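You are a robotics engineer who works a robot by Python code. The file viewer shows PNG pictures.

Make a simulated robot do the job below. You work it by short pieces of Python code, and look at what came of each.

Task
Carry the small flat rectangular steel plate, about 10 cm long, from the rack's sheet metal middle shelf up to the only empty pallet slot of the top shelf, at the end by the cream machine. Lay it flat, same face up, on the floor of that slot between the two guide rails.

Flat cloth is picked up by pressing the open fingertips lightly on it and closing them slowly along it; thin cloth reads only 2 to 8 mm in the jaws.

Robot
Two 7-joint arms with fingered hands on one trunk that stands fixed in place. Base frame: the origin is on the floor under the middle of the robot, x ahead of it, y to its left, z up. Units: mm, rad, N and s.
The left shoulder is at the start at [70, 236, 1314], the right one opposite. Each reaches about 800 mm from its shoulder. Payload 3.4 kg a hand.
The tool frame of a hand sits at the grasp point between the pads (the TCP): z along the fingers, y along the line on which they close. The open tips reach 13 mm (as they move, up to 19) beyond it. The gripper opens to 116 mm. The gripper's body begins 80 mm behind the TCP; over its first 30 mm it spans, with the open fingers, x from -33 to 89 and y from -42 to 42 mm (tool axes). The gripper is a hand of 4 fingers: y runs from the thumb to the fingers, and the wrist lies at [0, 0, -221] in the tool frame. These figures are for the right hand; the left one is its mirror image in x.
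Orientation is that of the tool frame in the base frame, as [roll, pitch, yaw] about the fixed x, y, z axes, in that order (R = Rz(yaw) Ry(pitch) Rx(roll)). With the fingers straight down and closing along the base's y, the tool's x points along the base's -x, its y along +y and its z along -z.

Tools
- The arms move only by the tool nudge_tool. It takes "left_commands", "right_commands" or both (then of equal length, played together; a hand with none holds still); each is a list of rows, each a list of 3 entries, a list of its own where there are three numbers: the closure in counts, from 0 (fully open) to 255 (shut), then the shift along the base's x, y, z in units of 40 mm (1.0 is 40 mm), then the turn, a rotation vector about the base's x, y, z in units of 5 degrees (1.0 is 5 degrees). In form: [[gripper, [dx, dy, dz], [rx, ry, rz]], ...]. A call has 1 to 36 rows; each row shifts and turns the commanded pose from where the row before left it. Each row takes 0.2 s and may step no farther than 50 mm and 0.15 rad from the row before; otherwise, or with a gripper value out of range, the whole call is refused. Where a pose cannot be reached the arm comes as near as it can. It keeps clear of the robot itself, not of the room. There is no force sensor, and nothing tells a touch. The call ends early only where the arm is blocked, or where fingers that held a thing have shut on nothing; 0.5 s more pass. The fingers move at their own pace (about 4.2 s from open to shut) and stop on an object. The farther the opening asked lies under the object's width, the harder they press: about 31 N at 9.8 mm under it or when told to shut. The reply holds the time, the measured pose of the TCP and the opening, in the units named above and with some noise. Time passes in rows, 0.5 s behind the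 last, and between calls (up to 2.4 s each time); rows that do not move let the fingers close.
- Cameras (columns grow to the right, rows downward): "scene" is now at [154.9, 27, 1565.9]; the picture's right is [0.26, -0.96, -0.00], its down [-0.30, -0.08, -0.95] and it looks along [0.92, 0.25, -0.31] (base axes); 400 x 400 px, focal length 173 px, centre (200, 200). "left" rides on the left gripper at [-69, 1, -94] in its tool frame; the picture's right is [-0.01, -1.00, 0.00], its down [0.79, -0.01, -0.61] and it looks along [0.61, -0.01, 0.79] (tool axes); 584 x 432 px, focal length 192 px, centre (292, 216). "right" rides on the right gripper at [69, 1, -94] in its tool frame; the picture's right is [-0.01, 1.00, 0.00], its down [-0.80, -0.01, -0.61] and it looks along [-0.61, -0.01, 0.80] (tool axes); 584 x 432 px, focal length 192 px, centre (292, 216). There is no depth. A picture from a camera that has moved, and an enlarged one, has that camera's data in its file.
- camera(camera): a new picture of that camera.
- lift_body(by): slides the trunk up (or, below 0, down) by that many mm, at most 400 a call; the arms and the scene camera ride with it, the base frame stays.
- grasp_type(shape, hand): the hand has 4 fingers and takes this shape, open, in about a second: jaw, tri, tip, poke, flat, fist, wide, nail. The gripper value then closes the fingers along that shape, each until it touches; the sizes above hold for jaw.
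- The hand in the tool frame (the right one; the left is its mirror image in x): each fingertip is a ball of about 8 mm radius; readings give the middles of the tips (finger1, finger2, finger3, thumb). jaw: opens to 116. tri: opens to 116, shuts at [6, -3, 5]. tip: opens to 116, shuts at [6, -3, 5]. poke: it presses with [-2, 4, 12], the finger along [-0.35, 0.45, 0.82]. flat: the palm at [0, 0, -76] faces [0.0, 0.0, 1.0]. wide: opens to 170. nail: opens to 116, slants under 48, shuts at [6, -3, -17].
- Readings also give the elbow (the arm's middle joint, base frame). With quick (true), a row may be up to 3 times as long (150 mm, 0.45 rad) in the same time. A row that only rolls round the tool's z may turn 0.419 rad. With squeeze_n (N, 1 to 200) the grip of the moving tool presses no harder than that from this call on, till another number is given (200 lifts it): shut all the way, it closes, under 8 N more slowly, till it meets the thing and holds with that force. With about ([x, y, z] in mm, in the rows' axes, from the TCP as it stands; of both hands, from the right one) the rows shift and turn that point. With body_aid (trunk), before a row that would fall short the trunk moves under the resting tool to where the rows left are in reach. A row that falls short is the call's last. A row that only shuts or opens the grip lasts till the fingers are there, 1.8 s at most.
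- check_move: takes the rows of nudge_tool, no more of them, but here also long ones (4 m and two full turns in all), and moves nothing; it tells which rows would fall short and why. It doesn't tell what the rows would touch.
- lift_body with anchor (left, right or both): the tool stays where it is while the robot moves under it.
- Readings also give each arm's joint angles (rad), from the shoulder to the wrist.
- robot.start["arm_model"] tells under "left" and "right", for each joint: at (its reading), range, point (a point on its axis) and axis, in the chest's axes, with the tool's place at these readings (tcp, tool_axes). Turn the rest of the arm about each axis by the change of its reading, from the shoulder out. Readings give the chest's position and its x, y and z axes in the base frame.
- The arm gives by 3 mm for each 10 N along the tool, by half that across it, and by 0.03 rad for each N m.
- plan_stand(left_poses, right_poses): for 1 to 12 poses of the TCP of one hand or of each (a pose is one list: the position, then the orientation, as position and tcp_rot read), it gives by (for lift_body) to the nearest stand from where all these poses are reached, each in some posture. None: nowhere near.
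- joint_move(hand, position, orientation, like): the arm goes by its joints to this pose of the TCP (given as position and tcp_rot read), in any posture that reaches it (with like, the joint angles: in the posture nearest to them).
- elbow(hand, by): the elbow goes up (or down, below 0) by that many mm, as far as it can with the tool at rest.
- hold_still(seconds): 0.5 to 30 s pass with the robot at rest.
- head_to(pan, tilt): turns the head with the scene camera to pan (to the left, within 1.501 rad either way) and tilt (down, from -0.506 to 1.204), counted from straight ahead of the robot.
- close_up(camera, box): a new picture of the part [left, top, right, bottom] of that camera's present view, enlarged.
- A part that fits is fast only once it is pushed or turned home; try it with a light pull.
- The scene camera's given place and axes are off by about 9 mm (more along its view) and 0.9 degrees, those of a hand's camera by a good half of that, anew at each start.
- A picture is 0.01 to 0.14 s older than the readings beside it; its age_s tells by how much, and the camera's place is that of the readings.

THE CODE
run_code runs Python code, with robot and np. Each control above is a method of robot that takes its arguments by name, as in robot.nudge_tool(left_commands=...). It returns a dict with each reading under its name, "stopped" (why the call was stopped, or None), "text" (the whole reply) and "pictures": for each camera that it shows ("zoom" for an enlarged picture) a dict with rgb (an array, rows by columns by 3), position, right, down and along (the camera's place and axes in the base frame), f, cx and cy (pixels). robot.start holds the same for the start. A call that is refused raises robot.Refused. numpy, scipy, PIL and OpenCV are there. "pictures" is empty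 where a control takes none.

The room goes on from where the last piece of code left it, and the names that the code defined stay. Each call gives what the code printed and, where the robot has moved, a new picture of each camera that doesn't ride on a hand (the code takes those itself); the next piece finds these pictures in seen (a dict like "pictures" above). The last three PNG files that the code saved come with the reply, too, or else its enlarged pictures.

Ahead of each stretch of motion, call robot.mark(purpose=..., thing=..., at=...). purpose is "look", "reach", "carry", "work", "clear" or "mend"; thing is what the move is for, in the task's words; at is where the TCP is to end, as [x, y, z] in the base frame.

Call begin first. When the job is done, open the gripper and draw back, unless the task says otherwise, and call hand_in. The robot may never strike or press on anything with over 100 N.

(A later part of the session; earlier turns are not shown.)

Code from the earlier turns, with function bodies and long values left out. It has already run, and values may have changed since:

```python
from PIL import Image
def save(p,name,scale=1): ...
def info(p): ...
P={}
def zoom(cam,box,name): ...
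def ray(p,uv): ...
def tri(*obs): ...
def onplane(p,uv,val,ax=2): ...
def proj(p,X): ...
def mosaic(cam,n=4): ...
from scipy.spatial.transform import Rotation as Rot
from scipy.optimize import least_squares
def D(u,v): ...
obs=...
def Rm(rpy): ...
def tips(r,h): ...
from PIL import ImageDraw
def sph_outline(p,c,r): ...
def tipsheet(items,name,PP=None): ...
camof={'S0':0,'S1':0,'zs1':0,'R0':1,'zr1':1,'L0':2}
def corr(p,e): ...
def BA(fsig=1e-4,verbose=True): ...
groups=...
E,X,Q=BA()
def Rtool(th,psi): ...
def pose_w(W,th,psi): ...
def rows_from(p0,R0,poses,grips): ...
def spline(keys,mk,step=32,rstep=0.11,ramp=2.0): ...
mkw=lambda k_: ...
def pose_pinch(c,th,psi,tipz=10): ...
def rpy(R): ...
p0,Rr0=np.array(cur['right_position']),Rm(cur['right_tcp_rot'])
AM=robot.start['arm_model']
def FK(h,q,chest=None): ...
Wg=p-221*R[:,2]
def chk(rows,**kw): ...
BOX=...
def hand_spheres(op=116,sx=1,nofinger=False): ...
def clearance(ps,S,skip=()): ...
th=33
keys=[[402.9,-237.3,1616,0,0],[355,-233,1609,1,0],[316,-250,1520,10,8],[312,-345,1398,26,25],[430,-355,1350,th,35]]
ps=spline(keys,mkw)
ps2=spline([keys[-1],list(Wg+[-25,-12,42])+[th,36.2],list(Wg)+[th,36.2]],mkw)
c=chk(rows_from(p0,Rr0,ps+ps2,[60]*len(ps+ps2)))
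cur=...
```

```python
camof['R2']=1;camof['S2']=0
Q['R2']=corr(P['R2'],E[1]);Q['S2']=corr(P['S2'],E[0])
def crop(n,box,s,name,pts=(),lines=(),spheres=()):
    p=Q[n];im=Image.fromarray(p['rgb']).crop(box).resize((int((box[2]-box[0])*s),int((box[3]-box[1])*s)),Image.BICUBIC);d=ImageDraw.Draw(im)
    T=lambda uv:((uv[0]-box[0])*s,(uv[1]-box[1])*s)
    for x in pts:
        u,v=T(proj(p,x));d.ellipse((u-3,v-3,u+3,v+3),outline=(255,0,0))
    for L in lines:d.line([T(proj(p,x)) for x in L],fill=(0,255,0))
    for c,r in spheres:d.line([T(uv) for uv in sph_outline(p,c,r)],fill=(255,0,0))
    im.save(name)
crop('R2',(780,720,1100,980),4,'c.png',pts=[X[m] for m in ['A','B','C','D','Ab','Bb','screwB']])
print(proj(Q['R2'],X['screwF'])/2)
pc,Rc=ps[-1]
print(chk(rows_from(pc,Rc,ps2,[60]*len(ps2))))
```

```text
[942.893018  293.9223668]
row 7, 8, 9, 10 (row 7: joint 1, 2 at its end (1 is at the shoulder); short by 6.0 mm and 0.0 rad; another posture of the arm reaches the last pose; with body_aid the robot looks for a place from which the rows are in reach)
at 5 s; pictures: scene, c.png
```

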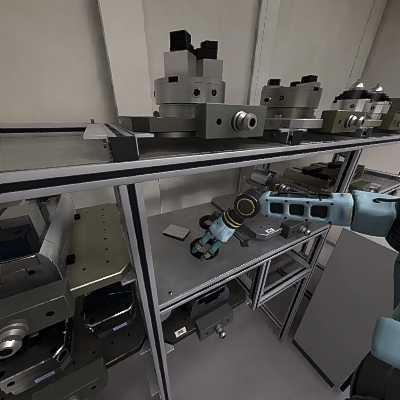

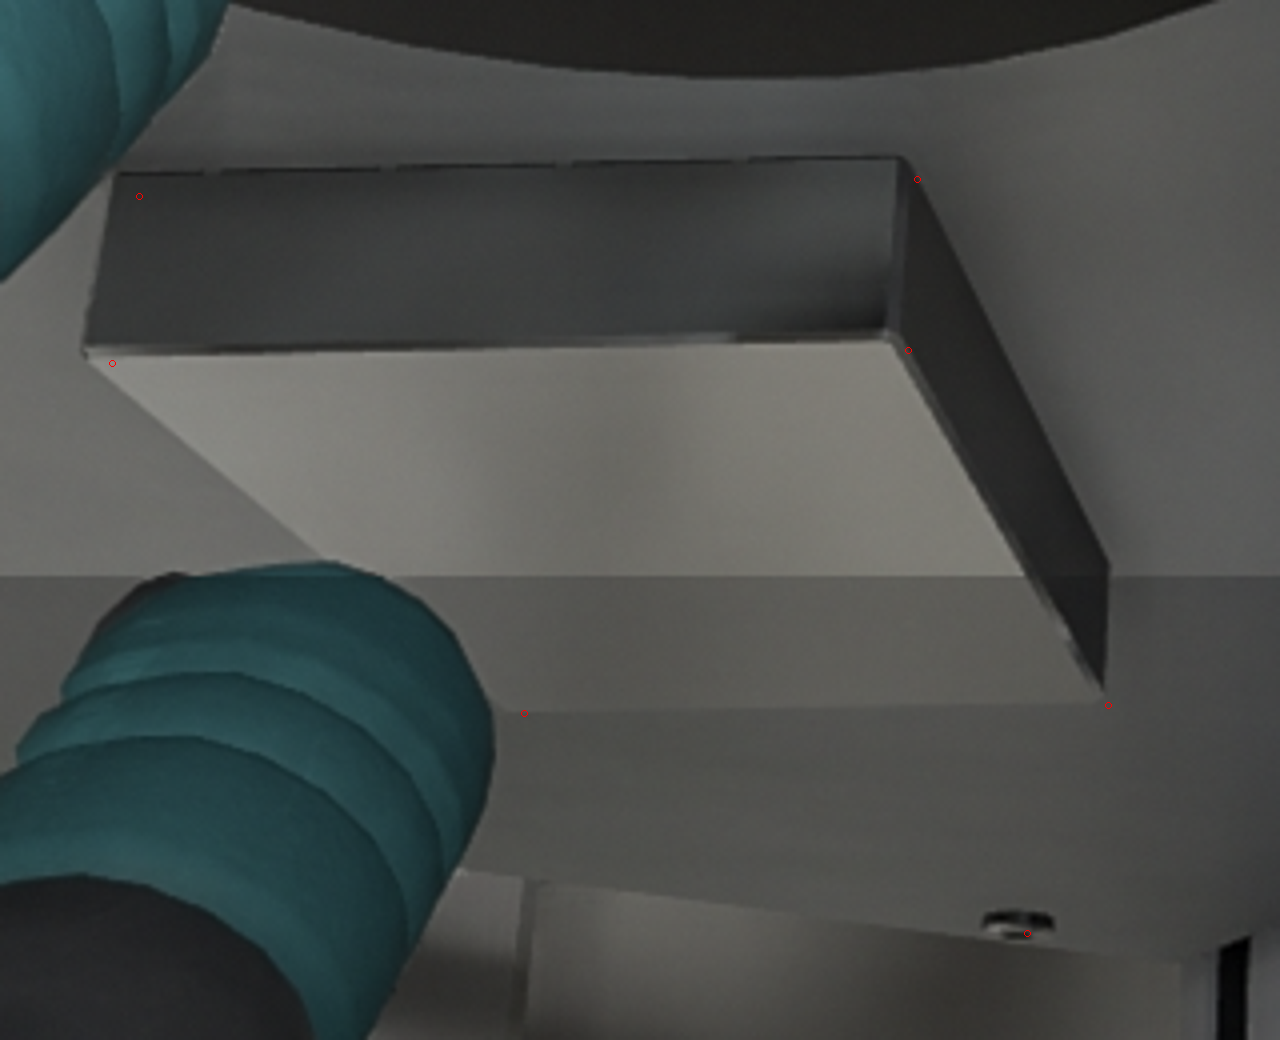

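```python
C=lambda u,v:(780+u/4,720+v/4)
for m,uv in [('A',C(894,340)),('B',C(83,355)),('C',C(503,712)),('D',C(1104,700)),('Ab',C(905,155)),('Bb',C(115,172)),('screwB',C(1018,931)),('screwF',(1884,575))]: obs[m].append(('R2',uv))
E,X,Q=BA(verbose=False)
for m in ['A','B','C','D','Ab','Bb','screwF','screwB','capBL','capTL']:print(m,np.round(X[m],1),[np.round(proj(Q[n],X[m])-uv,1).tolist() for n,uv in obs[m]])
def IK(h,p,R,qi,ez=None,chest=None,w=0.02):
    lo,hi=np.array(AM[h]['range']).T
    def f(q):
        pp,RR,pts,_=FK(h,q,chest)
        r=list(pp-p)+list(200*Rot.from_matrix(RR@R.T).as_rotvec())+list(w*(q-qi))
        if ez is not None:r.append(0.1*(pts[3][2]-ez))
        return r
    s=least_squares(f,np.clip(qi,lo+1e-4,hi-1e-4),bounds=(lo,hi));return s.x,np.linalg.norm(s.fun[:6])
q=np.array(cur['right_joint angles'])
for ez in range(1400,1110,-20):
    q,e=IK('right',pc,Rc,q,ez);print(ez,np.round(q,2),round(e,2),np.round(FK('right',q)[2][3]))
```

```text
cost 18.98636069607303
[[ -7.5825   1.3444 -11.9402   0.001    0.0143  -0.0126  -0.    ]
 [ -0.4047   2.6575   3.9136   0.0006  -0.0024   0.0008   0.    ]
 [  0.0299  -0.0532  -0.1668   0.0003   0.0004  -0.0005  -0.    ]]
AB 67.10110403502881 AD 98.99122333129225 th 16.57915095518706 ctr [ 724.16366111 -258.15966775 1105.63125249]
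A [ 664.4 -260.3 1105.6] [[-0.2, 0.0], [-0.8, 0.4], [-0.0, 0.2], [0.1, -0.1]]
B [ 704.  -314.4 1105.5] [[0.7, 0.1], [-0.3, 2.0], [0.4, -2.5], [0.4, -0.2]]
C [ 784.  -256.  1105.6] [[1.2, -0.5], [-0.9, -0.2], [-0.8, -1.1], [1.2, -0.9]]
D [ 744.2 -201.8 1105.7] [[-0.6, 0.9], [-0.4, 1.4], [-0.5, -0.1]]
Ab [ 664.5 -260.6 1089. ] [[-1.7, 0.7], [-0.3, -1.5], [-0.4, 1.0], [-0.5, 0.4]]
Bb [ 704.2 -314.4 1089. ] [[0.1, 0.9], [0.0, -0.4], [-0.1, 0.5]]
screwF [ 469.8 -134.3 1090.9] [[0.2, 0.1], [0.7, 0.6], [0.1, -0.5], [-0.1, 0.8]]
screwB [ 909.1 -135.8 1091.4] [[-0.1, 0.4], [-0.2, 0.9], [0.2, -0.9]]
capBL [ 449.3  -53.1 1485.4] [[-0.7, -0.6], [0.8, 0.3]]
capTL [ 450.3  -53.  1524.7] [[1.6, -1.0], [-1.3, 1.7]]
1400 [-0.59  1.97  0.54  1.91  1.92 -0.81 -1.68] 0.0 [ 158. -483. 1400.]
1380 [-0.72  1.91  0.71  1.91  1.84 -0.88 -1.65] 0.0 [ 158. -490. 1380.]
1360 [-0.92  1.85  0.95  1.91  1.76 -0.95 -1.63] 0.0 [ 158. -494. 1360.]
1340 [-1.15  1.82  1.22  1.91  1.71 -1.01 -1.61] 0.01 [ 160. -496. 1342.]
1320 [-1.15  1.82  1.22  1.91  1.71 -1.01 -1.61] 0.13 [ 159. -496. 1342.]
1300 [-1.15  1.82  1.22  1.91  1.71 -1.01 -1.61] 0.24 [ 159. -496. 1342.]
1280 [-1.15  1.82  1.22  1.91  1.71 -1.01 -1.61] 0.36 [ 159. -496. 1342.]
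1260 [-1.15  1.82  1.22  1.92  1.71 -1.01 -1.61] 0.47 [ 159. -496. 1342.]
1240 [-1.15  1.82  1.22  1.92  1.71 -1.01 -1.61] 0.59 [ 159. -496. 1342.]
1220 [-1.15  1.82  1.22  1.92  1.7  -1.01 -1.61] 0.7 [ 159. -496. 1342.]
1200 [-1.15  1.82  1.22  1.92  1.7  -1.01 -1.61] 0.82 [ 159. -496. 1342.]
1180 [-1.15  1.82  1.22  1.92  1.7  -1.01 -1.61] 0.93 [ 158. -497. 1342.]
1160 [-1.15  1.81  1.22  1.92  1.7  -1.01 -1.61] 1.05 [ 158. -497. 1342.]
1140 [-1.15  1.81  1.22  1.92  1.7  -1.01 -1.61] 1.17 [ 158. -497. 1342.]
1120 [-1.15  1.81  1.22  1.92  1.7  -1.01 -1.61] 1.28 [ 158. -497. 1342.]
at 5 s; pictures: none, as the robot has not moved
```

```python
ctr=np.array([724.2,-258.1]);psi=36.2;zs=1089.0
p,R=pose_pinch([*(ctr+2*np.array([.807,.59])),zs+9.5],th,psi,4.8);Wg=p-221*R[:,2];print(p,Wg,np.linalg.norm(Wg-[69.5,-237.5,1313.5]))
Wpre=Wg+[-28,-20,40]
k0=[430,-355,1350,33,35]
res=[]
for x in (430,415,400,385,370):
    for y in (-380,-410,-440,-470):
        for z,t_ in ((1345,33),(1320,44)):
            keys=[k0,[x,y,z,t_,36],[x+70,y+15,z,(t_+th)/2,36.2],list(Wpre)+[th,psi]]
            pp=spline(keys,mkw)
            c=chk(rows_from(pc,Rc,pp,[60]*len(pp)))
            L=sum(np.linalg.norm(a[0]-b[0]) for a,b in zip([(pc,Rc)]+pp,pp))
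            print((x,y,z,t_),round(L),c[:50])
```

```text
[ 736.56309339 -249.0528529  1112.87376039] [ 639.43313245 -320.141238   1298.21995591] 576.096198070102
(430, -380, 1345, 33) 203 row 9 (row 9: joint 1, 2 at its end (1 is at the s
(430, -380, 1320, 44) 184 row 9 (row 9: joint 1, 2 at its end (1 is at the s
(430, -410, 1345, 33) 241 row 9, 10 (row 9: joint 1, 2 at its end (1 is at t
(430, -410, 1320, 44) 207 row 8, 9 (row 8: joint 1, 2 at its end (1 is at th
(430, -440, 1345, 33) 291 row 11, 12 (row 11: joint 1, 2 at its end (1 is at
(430, -440, 1320, 44) 250 row 9, 10 (row 9: joint 1, 2 at its end (1 is at t
(430, -470, 1345, 33) 338 row 12, 13 (row 12: joint 1, 2 at its end (1 is at
(430, -470, 1320, 44) 300 row 11, 12 (row 11: joint 1, 2 at its end (1 is at
(415, -380, 1345, 33) 229 row 10 (row 10: joint 1, 2 at its end (1 is at the
(415, -380, 1320, 44) 185 row 10 (row 10: joint 1, 2 at its end (1 is at the
(415, -410, 1345, 33) 262 row 10, 11 (row 10: joint 1, 2 at its end (1 is at
(415, -410, 1320, 44) 215 row 9, 10 (row 9: joint 1, 2 at its end (1 is at t
(415, -440, 1345, 33) 302 row 11, 12 (row 11: joint 1, 2 at its end (1 is at
(415, -440, 1320, 44) 257 row 10, 11 (row 10: joint 1, 2 at its end (1 is at
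(415, -470, 1345, 33) 354 row 13, 14 (row 13: joint 1, 2 at its end (1 is at
(415, -470, 1320, 44) 311 row 11, 12 (row 11: joint 1, 2 at its end (1 is at
(400, -380, 1345, 33) 241 row 10 (row 10: joint 1, 2 at its end (1 is at the
(400, -380, 1320, 44) 196 row 10 (row 10: joint 1, 2 at its end (1 is at the
(400, -410, 1345, 33) 284 row 11 (row 11: joint 1, 2 at its end (1 is at the
(400, -410, 1320, 44) 225 row 10 (row 10: joint 1, 2 at its end (1 is at the
(400, -440, 1345, 33) 327 row 12, 13 (row 12: joint 1, 2 at its end (1 is at
(400, -440, 1320, 44) 271 row 10, 11 (row 10: joint 1, 2 at its end (1 is at
(400, -470, 1345, 33) 367 row 13, 14 (row 13: joint 1, 2 at its end (1 is at
(400, -470, 1320, 44) 318 row 12, 13 (row 12: joint 1, 2 at its end (1 is at
(385, -380, 1345, 33) 262 row 11 (row 11: joint 1, 2 at its end (1 is at the
(385, -380, 1320, 44) 221 row 11 (row 11: joint 1, 2 at its end (1 is at the
(385, -410, 1345, 33) 294 row 12 (row 12: joint 1, 2 at its end (1 is at the
(385, -410, 1320, 44) 245 row 10, 11 (row 10: joint 1, 2 at its end (1 is at
(385, -440, 1345, 33) 345 row 12, 13 (row 12: joint 1, 2 at its end (1 is at
(385, -440, 1320, 44) 281 row 11, 12 (row 11: joint 1, 2 at its end (1 is at
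(385, -470, 1345, 33) 388 row 14, 15 (row 14: joint 1, 2 at its end (1 is at
(385, -470, 1320, 44) 333 OK every row is in reach
(370, -380, 1345, 33) 303 row 12 (row 12: joint 1, 2 at its end (1 is at the
(370, -380, 1320, 44) 244 row 11 (row 11: joint 1, 2 at its end (1 is at the
(370, -410, 1345, 33) 318 row 13 (row 13: joint 1, 2 at its end (1 is at the
(370, -410, 1320, 44) 263 OK every row is in reach
(370, -440, 1345, 33) 353 row 13, 14 (row 13: joint 1, 2 at its end (1 is at
(370, -440, 1320, 44) 297 OK every row is in reach
(370, -470, 1345, 33) 406 row 14, 15 (row 14: joint 1, 2 at its end (1 is at
(370, -470, 1320, 44) 344 OK every row is in reach
at 5 s; pictures: scene
```

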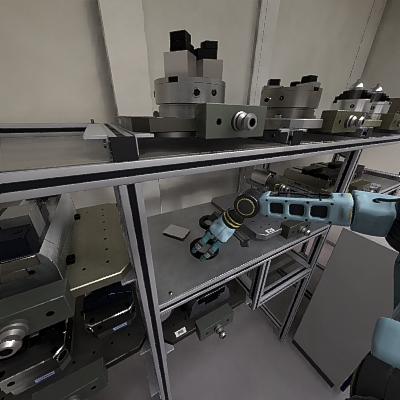

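```python
qn=np.array(cur['right_joint angles'])
for Wt in (Wpre,np.array([520,-350,1350]),np.array([460,-360,1355])):
    pt,Rt=pose_w(Wt,th,psi)
    q=np.array([1.5,0.6,-1.5,0.8,1.57,-1,-1.6])
    for ez in range(1320,1130,-30):
        q,e=IK('right',pt,Rt,q,ez)
        path=[FK('right',qn+(q-qn)*s)[:2] for s in np.linspace(0,1,21)]
        L=sum(np.linalg.norm(a[0]-b[0]) for a,b in zip(path,path[1:]))
        print(np.round(Wt),round(FK('right',q)[2][3][2]),np.round(q,2),round(e,1),'L',round(L),'mid',np.round(path[10][0]),{n:v[0] for n,v in clearance(path,hand_spheres(87)).items()})
```

```text
[ 611. -340. 1338.] 1320 [ 1.59  0.62 -1.51  0.83  1.79 -1.11 -2.05] 0.0 L 566 mid [ 566. -462. 1079.] {'top': 41, 'mid': -22, 'P1': -36, 'ring1': -13, 'ring2': -13}
[ 611. -340. 1338.] 1290 [ 1.42  0.58 -1.1   0.83  1.46 -1.25 -2.04] 0.0 L 584 mid [ 567. -496. 1103.] {'top': 37, 'mid': -13, 'P1': -36, 'ring1': -13, 'ring2': -13}
[ 611. -340. 1338.] 1260 [ 1.27  0.47 -0.65  0.83  1.09 -1.4  -2.09] 0.0 L 632 mid [ 566. -532. 1127.] {'top': 30, 'mid': -10, 'P1': -36, 'ring1': -10, 'ring2': -10}
[ 611. -340. 1338.] 1235 [ 1.17  0.17  0.07  0.83  0.41 -1.59 -2.29] 0.1 L 794 mid [ 555. -607. 1172.] {'top': 16, 'mid': -9, 'P1': -36, 'P1stud': 48, 'ring1': -6, 'ring2': -10}
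[ 611. -340. 1338.] 1234 [ 1.17  0.17  0.07  0.84  0.41 -1.59 -2.29] 0.8 L 790 mid [ 555. -605. 1171.] {'top': 16, 'mid': -8, 'P1': -36, 'P1stud': 49, 'ring1': -7, 'ring2': -10}
[ 611. -340. 1338.] 1232 [ 1.16  0.17  0.07  0.85  0.41 -1.59 -2.29] 1.5 L 787 mid [ 555. -604. 1171.] {'top': 16, 'mid': -8, 'P1': -36, 'P1stud': 51, 'ring1': -7, 'ring2': -10}
[ 611. -340. 1338.] 1231 [ 1.15  0.17  0.08  0.86  0.41 -1.59 -2.29] 2.1 L 783 mid [ 555. -603. 1171.] {'top': 17, 'mid': -8, 'P1': -36, 'P1stud': 52, 'ring1': -7, 'ring2': -10}
[ 520 -350 1350] 1320 [ 1.6   1.03 -1.5   1.48  1.68 -1.1  -1.77] 0.0 L 346 mid [ 537. -417. 1138.] {'top': 41, 'mid': -3, 'P1': 19, 'ring1': -8, 'ring2': 30}
[ 520 -350 1350] 1290 [ 1.37  1.   -1.18  1.48  1.55 -1.22 -1.76] 0.0 L 352 mid [ 535. -428. 1145.] {'top': 40, 'mid': 4, 'P1': 14, 'ring1': -1, 'ring2': 29}
[ 520 -350 1350] 1260 [ 1.17  0.93 -0.88  1.48  1.41 -1.33 -1.77] 0.0 L 361 mid [ 534. -436. 1149.] {'top': 38, 'mid': 8, 'P1': 8, 'ring1': 3, 'ring2': 31}
[ 520 -350 1350] 1230 [ 1.02  0.83 -0.62  1.48  1.26 -1.46 -1.81] 0.0 L 376 mid [ 533. -444. 1152.] {'top': 37, 'mid': 9, 'P1': 2, 'ring1': 1, 'ring2': 31}
[ 520 -350 1350] 1200 [ 0.91  0.68 -0.38  1.48  1.08 -1.6  -1.86] 0.0 L 400 mid [ 532. -455. 1153.] {'top': 36, 'mid': 9, 'P1': -8, 'ring1': -3, 'ring2': 30}
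[ 520 -350 1350] 1170 [ 0.84  0.45 -0.1   1.48  0.8  -1.77 -1.99] 0.0 L 447 mid [ 530. -476. 1156.] {'top': 33, 'mid': 7, 'P1': -13, 'ring1': -8, 'ring2': 27}
[ 520 -350 1350] 1158 [ 0.85  0.19  0.16  1.48  0.46 -1.92 -2.19] 0.2 L 519 mid [ 529. -508. 1164.] {'top': 30, 'mid': 3, 'P1': -13, 'ring1': -8, 'ring2': 25}
[ 460 -360 1355] 1320 [ 1.61  1.24 -1.49  1.77  1.67 -1.11 -1.69] 0.0 L 257 mid [ 514. -397. 1157.] {'top': 38, 'mid': 24, 'P1': 42, 'ring1': 11}
[ 460 -360 1355] 1290 [ 1.27  1.21 -1.08  1.77  1.57 -1.22 -1.68] 0.0 L 252 mid [ 514. -400. 1162.] {'top': 38, 'mid': 30, 'P1': 43, 'ring1': 17}
[ 460 -360 1355] 1260 [ 1.01  1.13 -0.75  1.77  1.46 -1.33 -1.69] 0.0 L 252 mid [ 514. -402. 1163.] {'top': 38, 'mid': 31, 'P1': 44, 'ring1': 21}
[ 460 -360 1355] 1230 [ 0.85  1.02 -0.51  1.77  1.36 -1.45 -1.71] 0.0 L 258 mid [ 513. -404. 1163.] {'top': 38, 'mid': 31, 'P1': 42, 'ring1': 20}
[ 460 -360 1355] 1200 [ 0.74  0.89 -0.32  1.77  1.23 -1.58 -1.74] 0.0 L 271 mid [ 511. -410. 1162.] {'top': 38, 'mid': 29, 'P1': 37, 'ring1': 19}
[ 460 -360 1355] 1170 [ 0.69  0.72 -0.15  1.77  1.08 -1.73 -1.81] 0.0 L 293 mid [ 508. -419. 1160.] {'top': 38, 'mid': 26, 'P1': 28, 'ring1': 18}
[ 460 -360 1355] 1140 [ 0.67  0.46  0.05  1.77  0.83 -1.92 -1.95] 0.0 L 337 mid [ 507. -438. 1159.] {'top': 37, 'mid': 22, 'P1': 10, 'ring1': 16}
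at 5 s; pictures: none, as the robot has not moved
```

```python
Q['S2']=corr(P['S2'],E[0])
pm,Rmm=np.array(cur['right_position']),Rm(cur['right_tcp_rot'])
def in_tool(p,uv,yval,pm,Rmm):
    o,d=ray(p,uv);o=Rmm.T@(o-pm);d=Rmm.T@d;return np.round(o+d*(yval-o[1])/d[1],1)
print([in_tool(Q['S2'],(u/.75,v/.75),12,pm,Rmm) for u,v in [(745,742),(722,740),(748,716)]])
print('ring top/bottom',onplane(Q['R2'],(800,260),1089),[onplane(Q['R2'],(800,350),z).tolist() for z in (1100,1103,1106)])
th=37
p,R=pose_pinch([*(ctr+2*np.array([.807,.59])),zs+9.5],th,psi,4.8);Wg=p-221*R[:,2];print(p,Wg,np.linalg.norm(Wg-[69.5,-237.5,1313.5]))
Wpre=Wg+[-14,-10,32]
good=[]
for x in (385,375,365,355,345):
    for y in (-375,-390,-405,-420,-435):
        for z,t_ in ((1335,40),(1320,45),(1305,50)):
            keys=[k0,[x,y,z,t_,36],[x+80,y-3,z+5,(t_+th)/2+1,36.2],list(Wpre)+[th,psi]]
            pp=spline(keys,mkw,rstep=0.08)
            c=chk(rows_from(pc,Rc,pp,[60]*len(pp)))
            L=sum(np.linalg.norm(a[0]-b[0]) for a,b in zip([(pc,Rc)]+pp,pp))
            if c.startswith('OK'):good.append((round(L),(x,y,z,t_),len(pp)))
for g in sorted(good):print(g)
```

```text
[array([  89. ,   12. , -118.9]), array([  74.2,   12. , -101.9]), array([  71. ,   12. , -143.8])]
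ring top/bottom [ 535.6 -347.  1089. ] [[540.3, -344.6, 1100.0], [537.6, -344.6, 1103.0], [535.0, -344.7, 1106.0]]
[ 735.72780002 -249.66419523 1113.76793589] [ 628.40117462 -328.21541057 1290.26638361] 566.6918118648209
(274, (355, -375, 1305, 50), 14)
(274, (365, -405, 1305, 50), 14)
(274, (365, -390, 1320, 45), 13)
(276, (375, -420, 1305, 50), 14)
(278, (355, -390, 1305, 50), 14)
(282, (355, -375, 1320, 45), 13)
(286, (385, -435, 1305, 50), 14)
(287, (365, -405, 1320, 45), 13)
(289, (345, -375, 1305, 50), 14)
(289, (355, -405, 1305, 50), 14)
(289, (355, -390, 1320, 45), 13)
(291, (365, -420, 1305, 50), 14)
(292, (375, -420, 1320, 45), 13)
(293, (345, -390, 1305, 50), 14)
(298, (375, -435, 1305, 50), 14)
(301, (355, -405, 1320, 45), 13)
(303, (345, -405, 1305, 50), 14)
(303, (355, -420, 1305, 50), 14)
(303, (385, -435, 1320, 45), 13)
(304, (365, -420, 1320, 45), 13)
(310, (365, -435, 1305, 50), 14)
(313, (375, -435, 1320, 45), 13)
(315, (345, -405, 1320, 45), 13)
(316, (355, -420, 1320, 45), 13)
(317, (345, -420, 1305, 50), 14)
(317, (365, -405, 1335, 40), 13)
(320, (355, -390, 1335, 40), 13)
(321, (355, -435, 1305, 50), 14)
(323, (345, -375, 1335, 40), 13)
(323, (365, -435, 1320, 45), 13)
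(326, (355, -405, 1335, 40), 13)
(326, (365, -420, 1335, 40), 13)
(328, (345, -390, 1335, 40), 13)
(337, (345, -420, 1320, 45), 14)
(339, (345, -405, 1335, 40), 14)
(340, (345, -435, 1305, 50), 15)
(341, (355, -435, 1320, 45), 14)
(341, (355, -420, 1335, 40), 14)
(350, (365, -435, 1335, 40), 14)
(354, (345, -435, 1320, 45), 14)
(361, (345, -420, 1335, 40), 14)
(367, (355, -435, 1335, 40), 14)
(381, (345, -435, 1335, 40), 15)
at 5 s; pictures: scene
```

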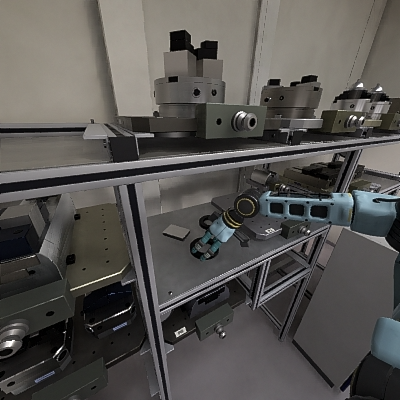

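```python
keys=[k0,[358,-408,1324,45,36],[440,-412,1330,42,36.2],list(Wpre)+[th,psi]]
pp=spline(keys,mkw,rstep=0.08)
rows=rows_from(pc,Rc,pp,[60]*len(pp))
c=chk(rows);cl=clearance(pp,hand_spheres(87));print(c,cl);print([np.round(a[0]).tolist() for a in pp])
if c.startswith('OK') and min(v[0] for v in cl.values())>=12:
    robot.mark(purpose="reach",thing="small steel plate on the middle shelf",at=[736,-250,1114])
    cur=robot.nudge_tool(right_commands=rows);print(cur['stopped'],cur['text'])
    R3=cur;pc,Rc=pp[-1];print(pc)
    for n,cam,i in (('R3','right',1),('S3','scene',0)):
        P[n]=mosaic(cam);camof[n]=i;Q[n]=corr(P[n],E[i])
    save(P['R3'],'R3.png',0.5);crop('S3',(500,650,1100,1100),2,'S3c.png')
```

```text
OK every row is in reach {'top': (51, 0, [0, 0, -221]), 'mid': (28, 12, [19.0, 52.0, 9.0]), 'ring1': (17, 9, [19.0, 52.0, 9.0]), 'ring2': (23, 8, [19.0, -52.0, 9.0])}
[[521.0, -289.0, 1165.0], [508.0, -295.0, 1165.0], [492.0, -306.0, 1166.0], [493.0, -318.0, 1168.0], [523.0, -322.0, 1167.0], [554.0, -324.0, 1166.0], [585.0, -324.0, 1163.0], [615.0, -319.0, 1161.0], [644.0, -308.0, 1158.0], [672.0, -295.0, 1154.0], [697.0, -278.0, 1150.0], [714.0, -266.0, 1147.0], [722.0, -260.0, 1146.0]]
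None t: 10.0
left_position: [393.2, 153.1, 1501.3]
left_tcp_rot: [3.14, -0.001, 3.141]
left_opening: 115.8
left_shape: jaw
left_fingertips: [[-19.2, 66.1, 5.2], [18.9, 65.9, 4.9], [18.8, -66.3, 4.3], [-19.5, -65.8, 4.6]]
left_joint angles: [2.889, 0.243, -2.384, 1.077, -0.387, 2.007, -1.021]
left_elbow: [159.8, 284.9, 1570.8]
right_position: [721.7, -257.6, 1147.7]
right_tcp_rot: [-3.139, 0.649, -2.51]
right_opening: 87.3
right_shape: jaw
right_fingertips: [[19.2, 51.5, 5.0], [-18.7, 52.2, 4.6], [-19.6, -52.2, 4.6], [18.9, -53.1, 4.5]]
right_joint angles: [1.236, 0.487, -0.668, 0.857, 1.147, -1.3, -2.086]
right_elbow: [313.8, -347.9, 1254.9]
right joints allow a turn about the tool's z of: [5.236, -0.873]
trunk travel left (down, up): [-821.0, 119.0]
chest position: [4.0, -1.2, 1315.0]
chest axes: [[1.0, 0.0, -0.003], [0.0, 1.0, 0.0005], [0.003, -0.0005, 1.0]]
head pan, tilt: [-0.499, 0.45]
[ 721.72780002 -259.66419523 1145.76793589]
at 10 s; pictures: scene, R3.png, S3c.png
```

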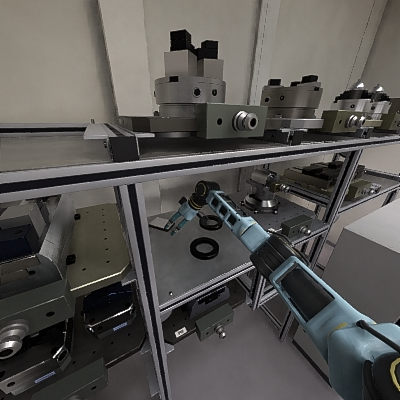

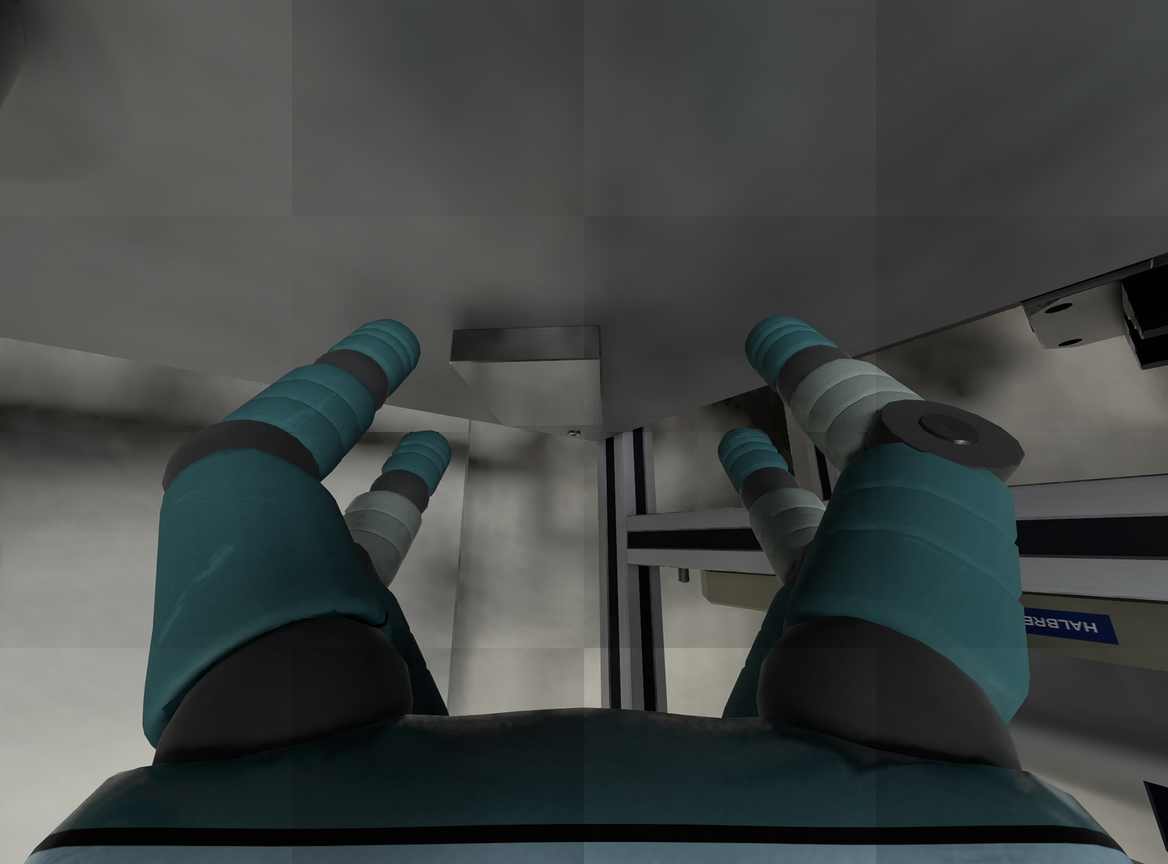

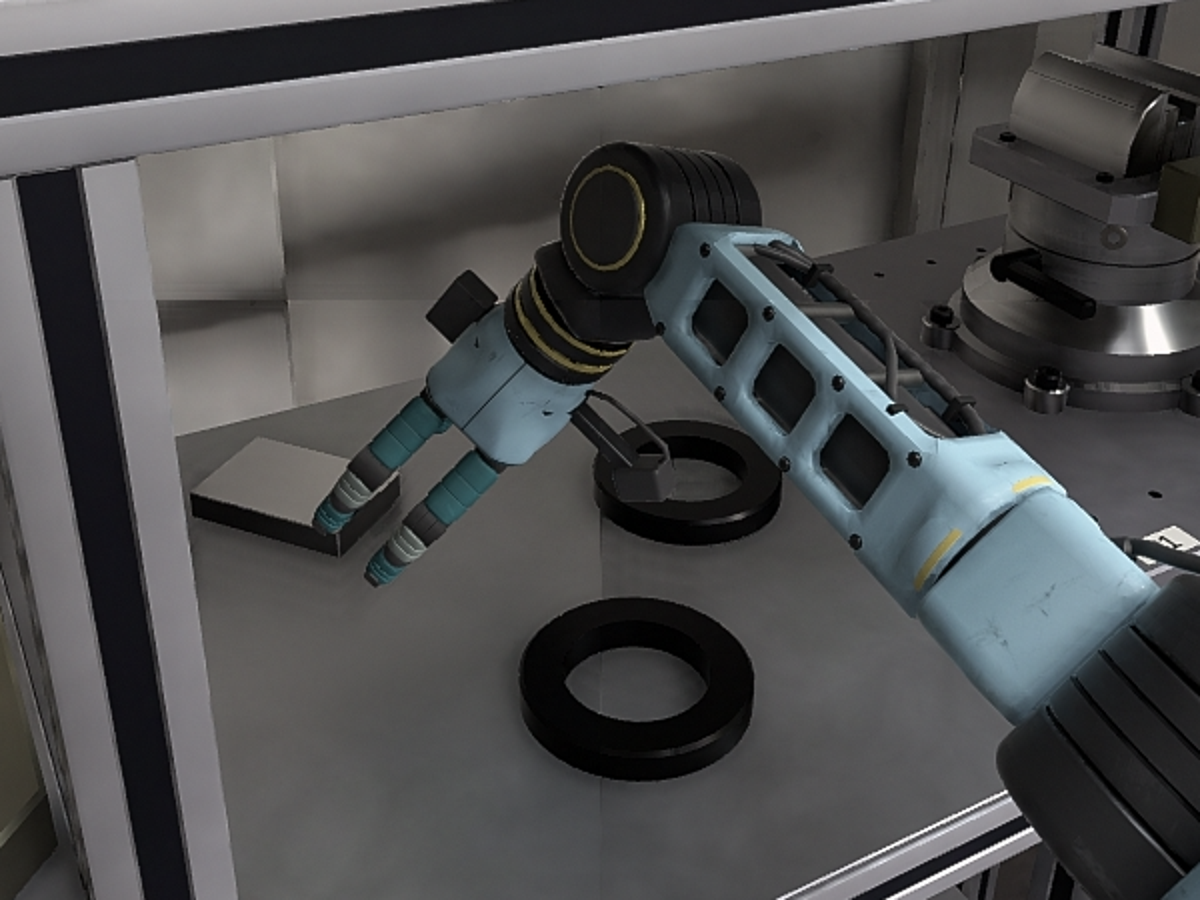

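```python
crop('R3',(870,620,1250,900),3,'c.png',pts=[X[m] for m in ['A','B','C','D','Ab','Bb','screwB']])
z=zoom('scene',[142,205,202,265],'zs3');Q['zs3']=corr(z,E[0]);camof['zs3']=0
crop('zs3',(0,0,400,400),3,'c2.png',pts=[X[m] for m in ['A','B','C','D','Ab','Bb']],spheres=[(t,8) for t in tips(cur,'right')])
```

```text
zs3 {'position': [145.4, -50.4, 1552.2], 'right': [-0.4787, -0.878, 0.001], 'down': [-0.3849, 0.2089, -0.899], 'along': [0.7891, -0.4307, -0.438], 'f': 1155.5, 'cx': 386.7, 'cy': -33.3, 'age_s': 0.11, 'rgb': (400, 400, 3)}
at 10 s; pictures: c.png, zs3.png, c2.png
```

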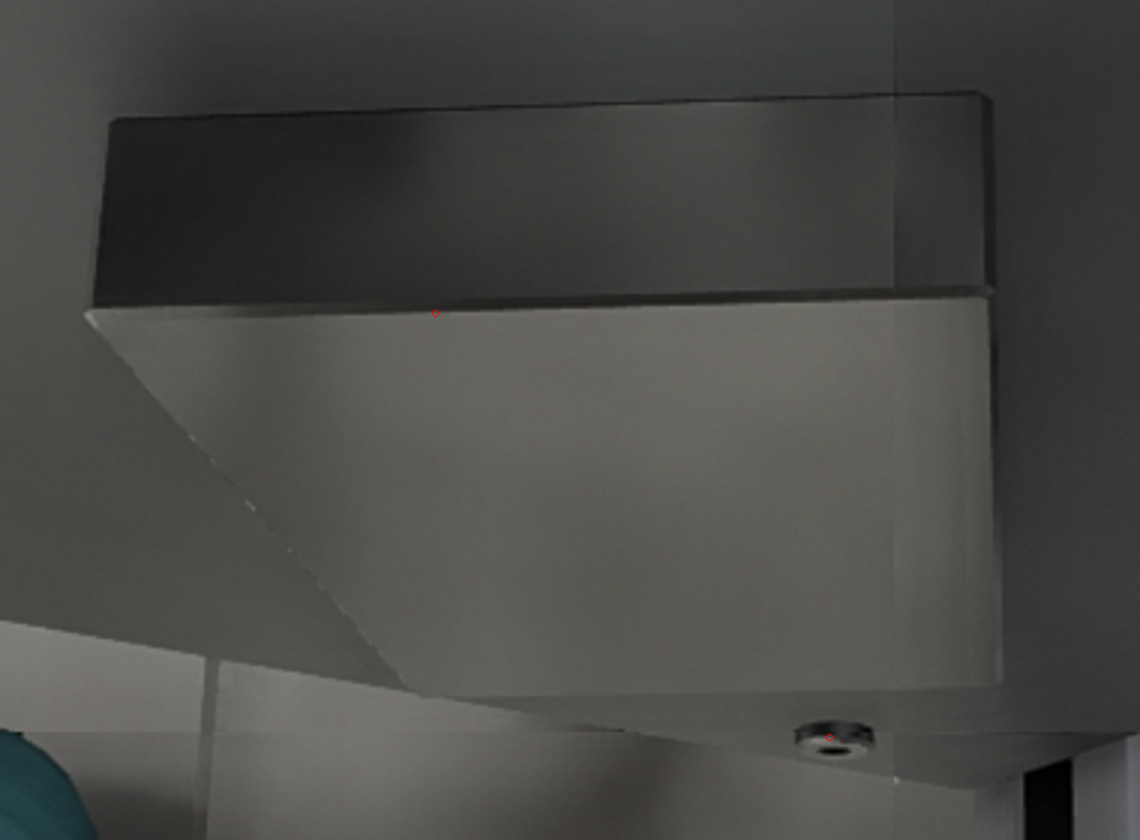

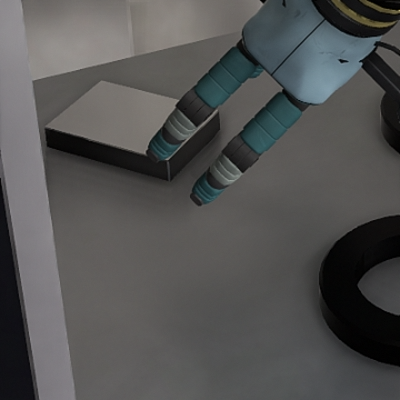

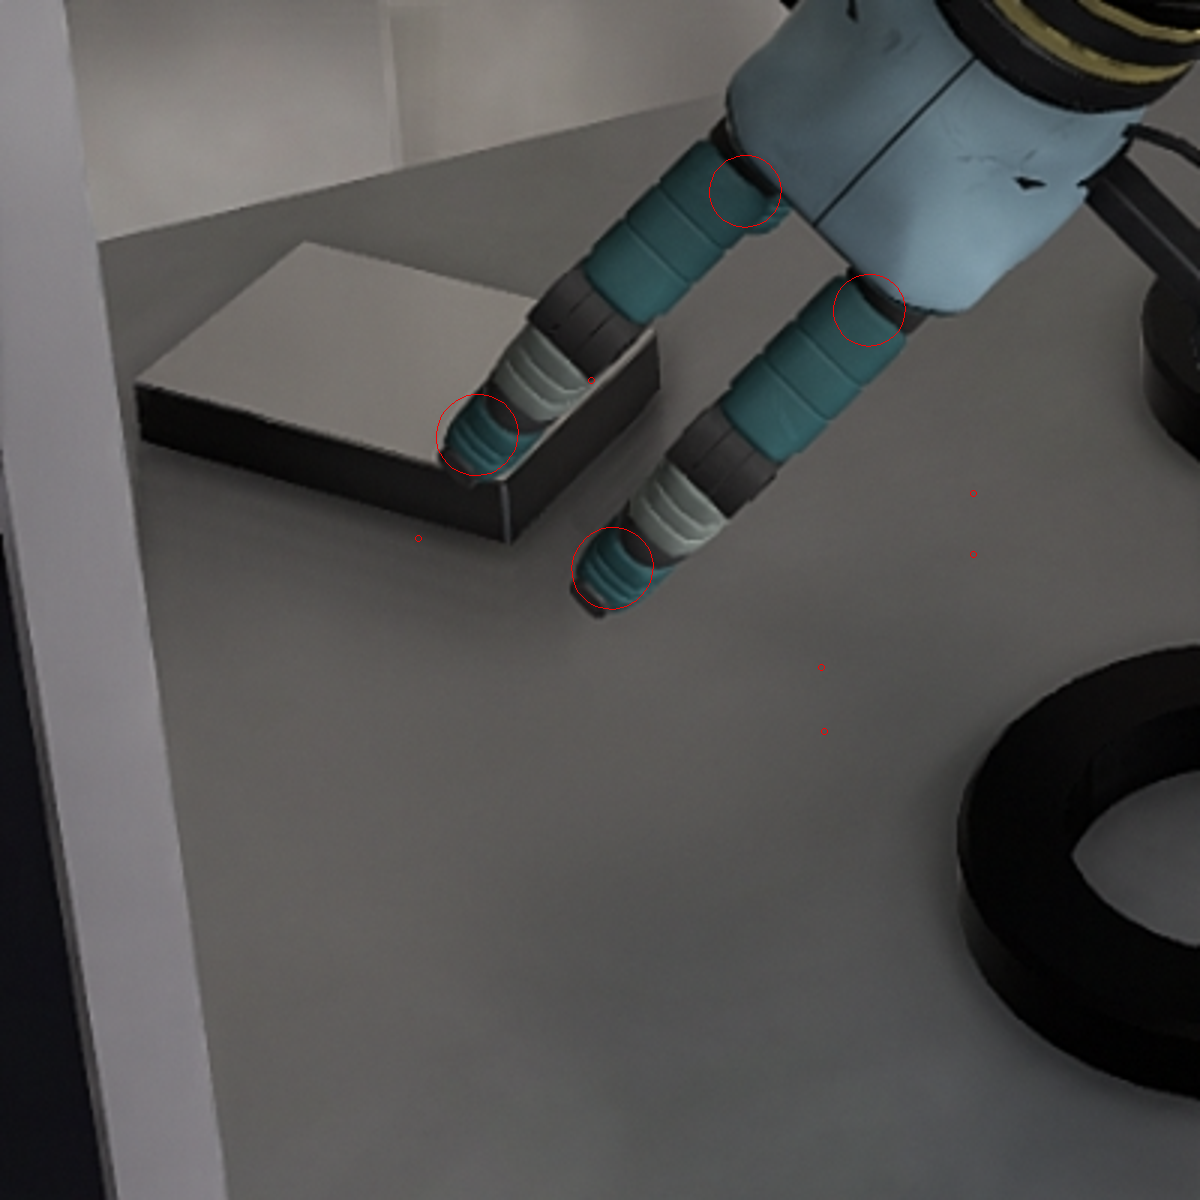

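```python
C=lambda u,v:(870+u/3,620+v/3)
Z=lambda u,v:(u/3,v/3)
new={'A2':[('R3',C(993,296)),('zs3',Z(505,480))],'B2':[('R3',C(85,318)),('zs3',Z(657,328))],'C2':[('R3',C(419,697)),('zs3',Z(305,241))],'D2':[('R3',C(1002,686)),('zs3',Z(134,383))],'Ab2':[('R3',C(990,90)),('zs3',Z(508,545))],'Bb2':[('R3',C(111,118)),('zs3',Z(661,388))]}
for m,o in new.items(): print(m,tri(*[(Q[n],uv) for n,uv in o]),onplane(Q['zs3'],o[1][1],1089 if 'b' in m else 1105.6))
obs.update(new);obs['screwB'].append(('R3',C(835,750)))
groups+=[(2,['A','A2','B2','C2','D2'],0.5),(2,['Ab','Ab2','Bb2'],0.5)]
E,X,Q=BA(verbose=False)
for m in list(new)+['A','C','screwB']:print(m,np.round(X[m],1),[np.round(proj(Q[n],X[m])-uv,1).tolist() for n,uv in obs[m]])
c2=(X['A2']+X['B2']+X['C2']+X['D2'])/4;d=X['D2']+X['C2']-X['A2']-X['B2'];w=X['A2']+X['D2']-X['B2']-X['C2'];print(c2,np.degrees(np.arctan2(d[1],d[0])),np.degrees(np.arctan2(w[1],w[0]))-90,np.linalg.norm(d)/2,np.linalg.norm(w)/2)
```

```text
A2 (array([ 755.4, -225.1, 1106.6]), [0.4, 0.4]) [ 756.  -225.3 1105.6]
B2 (array([ 798. , -277.6, 1106. ]), [0.5, 0.5]) [ 797.7 -277.5 1105.6]
C2 (array([ 874.2, -215.9, 1106.3]), [0.9, 0.9]) [ 873.7 -215.5 1105.6]
D2 (array([ 832.2, -163.4, 1106.2]), [1.1, 1.1]) [ 831.1 -163.1 1105.6]
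Ab2 (array([ 755.8, -224.7, 1089.2]), [0.6, 0.6]) [ 755.1 -224.6 1089. ]
Bb2 (array([ 797. , -277.4, 1089.6]), [0.4, 0.4]) [ 797.2 -277.5 1089. ]
cost 21.942318366594463
[[ -7.3424   1.8163 -12.6143   0.0025   0.0136  -0.0126  -0.    ]
 [ -0.5233   2.4914   3.9184  -0.0003  -0.0018   0.0003   0.    ]
 [  0.0569  -0.1429  -0.2938   0.0008   0.0006  -0.0006  -0.    ]]
AB 67.14958352200702 AD 99.14652108399603 th 16.74365161355354 ctr [ 724.39757801 -257.97959377 1105.87998788]
A2 [ 756.5 -224.5 1106.3] [[-0.1, -0.2], [-0.9, -0.0]]
B2 [ 798.6 -277.6 1106.2] [[0.0, 0.0], [0.3, -0.4]]
C2 [ 876.3 -215.4 1106.3] [[0.0, -0.7], [-0.6, -1.5]]
D2 [ 833.9 -162.7 1106.4] [[0.0, -1.0], [-1.0, -1.9]]
Ab2 [ 756.6 -224.4 1089.3] [[-0.0, -0.2], [-0.5, -0.5]]
Bb2 [ 798.6 -277.1 1089.3] [[-0.0, -0.1], [-0.6, -0.2]]
A [ 664.5 -260.2 1105.9] [[0.0, 0.1], [-1.0, 0.3], [0.1, 0.4], [0.1, 0.7]]
C [ 784.3 -255.8 1105.8] [[1.1, -0.4], [-1.0, -0.2], [-0.7, -0.7], [1.2, -0.7]]
screwB [ 908.6 -135.3 1092.6] [[-0.1, 0.3], [0.2, 1.2], [0.8, 0.2], [-0.5, -2.2]]
[ 816.32496936 -220.04831185 1106.31570442] 38.63607820361108 38.61666215277128 99.33681921943018 67.72567075270064
at 10 s; pictures: none, as the robot has not moved
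```

```python
pm,Rmm=np.array(cur['right_position']),Rm(cur['right_tcp_rot'])
z=zoom('scene',[180,195,220,235],'zs3b');Q['zs3b']=corr(z,E[0])
W_=lambda x,y,z:pm+Rmm@np.array([x,y,z])
grid=[[W_(x,12,-60),W_(x,12,-150)] for x in (50,70,90)]+[[W_(30,12,z),W_(100,12,z)] for z in (-80,-100,-120,-140)]
crop('zs3b',(0,0,400,400),3,'c2.png',lines=grid,pts=[W_(69,1,-94)])
print('FK',np.round(FK('right',cur['right_joint angles'])[0],1),pm)
c2=np.array([816.0,-220.2]);zs=1089.3
for t_ in (50,53,55,57,60):
    for ps_ in (5,10,15,20,25):
        p,R=pose_pinch([*c2,zs+9.5],t_,ps_,4.8);W=p-221*R[:,2]
        pp=spline([list(Wpre)+[th,psi],list(W+[-10,0,25])+[t_-1,ps_+1],list(W)+[t_,ps_]],mkw,rstep=0.08)
        print(t_,ps_,np.round(W),round(np.linalg.norm(W-[71.3,-236.7,1315])),chk(rows_from(pc,Rc,pp,[30]*len(pp)))[:190])
```

```text
zs3b {'position': [145.4, -50.4, 1552.2], 'right': [-0.4787, -0.878, 0.001], 'down': [-0.3849, 0.2089, -0.899], 'along': [0.7891, -0.4307, -0.438], 'f': 1733.2, 'cx': 200.0, 'cy': 50.0, 'age_s': 0.11, 'rgb': (400, 400, 3)}
FK [ 719.6 -258.  1149.9] [ 721.7 -257.6 1147.7]
50 5 [ 656. -234. 1258.] 587 row 10 (row 10: the arm is stretched; short by 9.0 mm and 0.0 rad; no clear posture reaches the last pose from here; with body_aid the robot looks for a place from which the rows are in reac
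50 10 [ 658. -248. 1258.] 589 row 9 (row 9: the arm is stretched; short by 11.0 mm and 0.017 rad; no clear posture reaches the last pose from here; with body_aid the robot looks for a place from which the rows are in rea
50 15 [ 661. -262. 1258.] 593 row 7, 8 (row 7: the arm is stretched; short by 10.0 mm and 0.017 rad; no clear posture reaches the last pose from here; with body_aid the robot looks for a place from which the rows are in 
50 20 [ 665. -275. 1258.] 598 row 6, 7, 8 (row 6: the arm is stretched; short by 3.0 mm and 0.0 rad; no clear posture reaches the last pose from here; with body_aid the robot looks for a place from which the rows are in 
50 25 [ 670. -288. 1258.] 604 row 5, 6, 7 (row 5: the arm is stretched; short by 15.0 mm and 0.035 rad; no clear posture reaches the last pose from here; with body_aid the robot looks for a place from which the rows are 
53 5 [ 648. -235. 1250.] 580 OK every row is in reach
53 10 [ 650. -250. 1250.] 582 OK every row is in reach
53 15 [ 653. -264. 1250.] 586 row 9 (row 9: the arm is stretched; short by 6.0 mm and 0.0 rad; the last pose is in reach with the trunk moved by -50.0 mm; with body_aid the robot looks for a place from which the rows are
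53 20 [ 657. -278. 1250.] 591 row 7, 8 (row 7: the arm is stretched; short by 7.0 mm and 0.0 rad; no clear posture reaches the last pose from here; with body_aid the robot looks for a place from which the rows are in rea
53 25 [ 663. -292. 1250.] 598 row 6, 7 (row 6: the arm is stretched; short by 19.0 mm and 0.017 rad; no clear posture reaches the last pose from here; with body_aid the robot looks for a place from which the rows are in 
55 5 [ 643. -235. 1244.] 576 OK every row is in reach
55 10 [ 645. -250. 1244.] 578 OK every row is in reach
55 15 [ 648. -265. 1244.] 582 OK every row is in reach
55 20 [ 652. -280. 1244.] 587 row 8 (row 8: the arm is stretched; short by 8.0 mm and 0.0 rad; the last pose is in reach with the trunk moved by -50.0 mm; with body_aid the robot looks for a place from which the rows are
55 25 [ 658. -294. 1244.] 594 row 7, 8 (row 7: the arm is stretched; short by 13.0 mm and 0.017 rad; no clear posture reaches the last pose from here; with body_aid the robot looks for a place from which the rows are in 
57 5 [ 638. -236. 1238.] 572 OK every row is in reach
57 10 [ 640. -251. 1238.] 574 OK every row is in reach
57 15 [ 643. -267. 1238.] 578 OK every row is in reach
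57 20 [ 648. -281. 1238.] 583 OK every row is in reach
57 25 [ 654. -296. 1238.] 591 row 7, 8 (row 7: the arm is stretched; short by 5.0 mm and 0.0 rad; no clear posture reaches the last pose from here; with body_aid the robot looks for a place from which the rows are in rea
60 5 [ 631. -236. 1228.] 566 OK every row is in reach
60 10 [ 633. -253. 1228.] 568 OK every row is in reach
60 15 [ 636. -268. 1228.] 573 OK every row is in reach
60 20 [ 641. -284. 1228.] 578 OK every row is in reach
60 25 [ 647. -299. 1228.] 586 row 9 (row 9: the arm is stretched; short by 5.0 mm and 0.0 rad; the last pose is in reach with the trunk moved by -50.0 mm; with body_aid the robot looks for a place from which the rows are
at 10 s; pictures: scene, zs3b.png, c2.png
```

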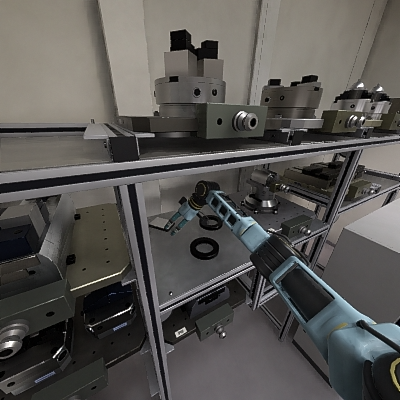

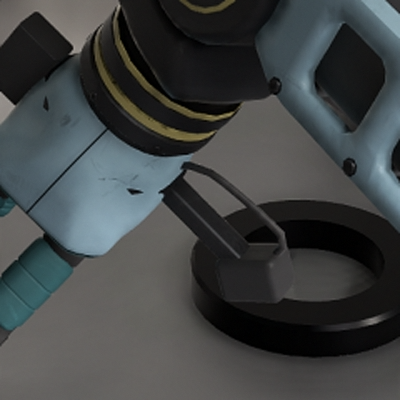

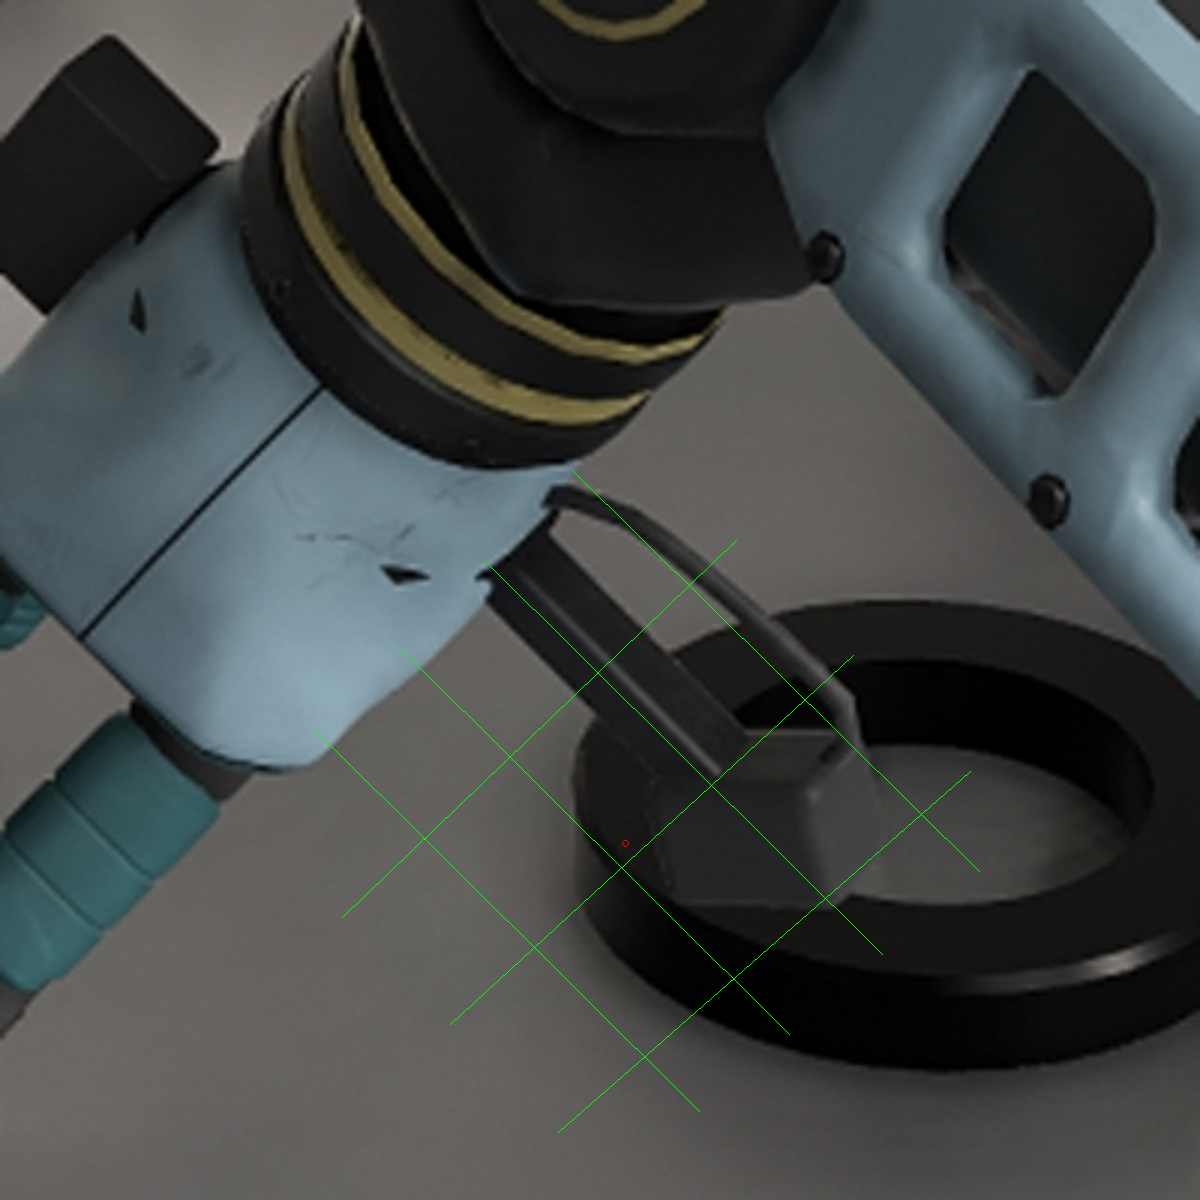

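```python
TH,PS=60,18
p,R=pose_pinch([816.5,-220.0,zs+10],TH,PS,4.8);Wg=p-221*R[:,2]
Wm=pm-221*Rc[:,2]
pp=spline([list(Wm)+[th,psi],list(Wg+[-8,-3,30])+[TH-1.5,PS+1],list(Wg+[-1,0,15])+[TH,PS],list(Wg)+[TH,PS]],mkw,step=20,rstep=0.09)
rows=rows_from(pm,Rc,pp,[36]*len(pp))
c=chk(rows);print(c,p,len(pp));print([np.round(a[0]+a[1]@[19,0,5]).tolist() for a in pp],[round((a[0]+a[1]@[91,0,-118])[2]) for a in pp])
if c.startswith('OK'):
    robot.mark(purpose="reach",thing="small steel plate on the middle shelf",at=np.round(p).tolist())
    cur=robot.nudge_tool(right_commands=rows);print(cur['stopped'],cur['text'])
    R4=cur;pc,Rc=pp[-1];print(pc,np.round(tips(cur,'right'),1))
    for n,cam,i in (('R4','right',1),):
        P[n]=mosaic(cam);camof[n]=i;Q[n]=corr(P[n],E[i])
    pl=[X[m] for m in new]
    crop('R4',(568,400,1768,1100),1,'c.png',pts=pl)
    z=robot.close_up(camera='scene',box=[140,190,205,255])['pictures']['zoom'];Q['zs4']=corr(z,E[0])
    crop('zs4',(0,0,400,400),2.5,'c2.png',pts=pl,spheres=[(t,8) for t in tips(cur,'right')])
```

```text
OK every row is in reach [ 821.58156921 -218.34889808 1118.15448267] 9
[[717.0, -261.0, 1134.0], [727.0, -253.0, 1136.0], [743.0, -242.0, 1139.0], [760.0, -234.0, 1139.0], [777.0, -227.0, 1136.0], [796.0, -222.0, 1129.0], [813.0, -220.0, 1118.0], [816.0, -220.0, 1106.0], [817.0, -220.0, 1099.0]] [1186, 1182, 1175, 1166, 1153, 1136, 1118, 1105, 1098]
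None t: 12.7
left_position: [393.4, 153.2, 1500.7]
left_tcp_rot: [3.14, -0.001, 3.141]
left_opening: 115.8
left_shape: jaw
left_fingertips: [[-19.2, 66.1, 5.2], [18.9, 65.9, 4.9], [18.8, -66.3, 4.3], [-19.5, -65.8, 4.6]]
left_joint angles: [2.889, 0.243, -2.384, 1.079, -0.387, 2.007, -1.019]
left_elbow: [159.8, 284.9, 1570.8]
right_position: [821.4, -220.4, 1116.4]
right_tcp_rot: [3.137, 1.047, -2.829]
right_opening: 99.0
right_shape: jaw
right_fingertips: [[18.5, 58.1, 4.7], [-19.1, 57.9, 5.7], [-19.0, -58.2, 4.4], [19.5, -58.1, 4.0]]
right_joint angles: [1.201, 0.234, -0.613, 0.513, 1.023, -0.611, -2.002]
right_elbow: [328.6, -282.3, 1238.3]
right joints allow a turn about the tool's z of: [5.236, -1.047]
trunk travel left (down, up): [-821.0, 119.0]
chest position: [4.2, -0.8, 1315.0]
chest axes: [[1.0, 0.0, -0.0031], [0.0, 1.0, 0.0002], [0.0031, -0.0002, 1.0]]
head pan, tilt: [-0.499, 0.45]
[ 821.58156921 -218.34889808 1118.15448267] [[ 798.4 -166.8 1098.2]
 [ 817.2 -160.9 1130.2]
 [ 852.2 -271.6 1130.5]
 [ 833.5 -277.5 1097.4]]
at 13 s; pictures: scene, c.png, c2.png
```

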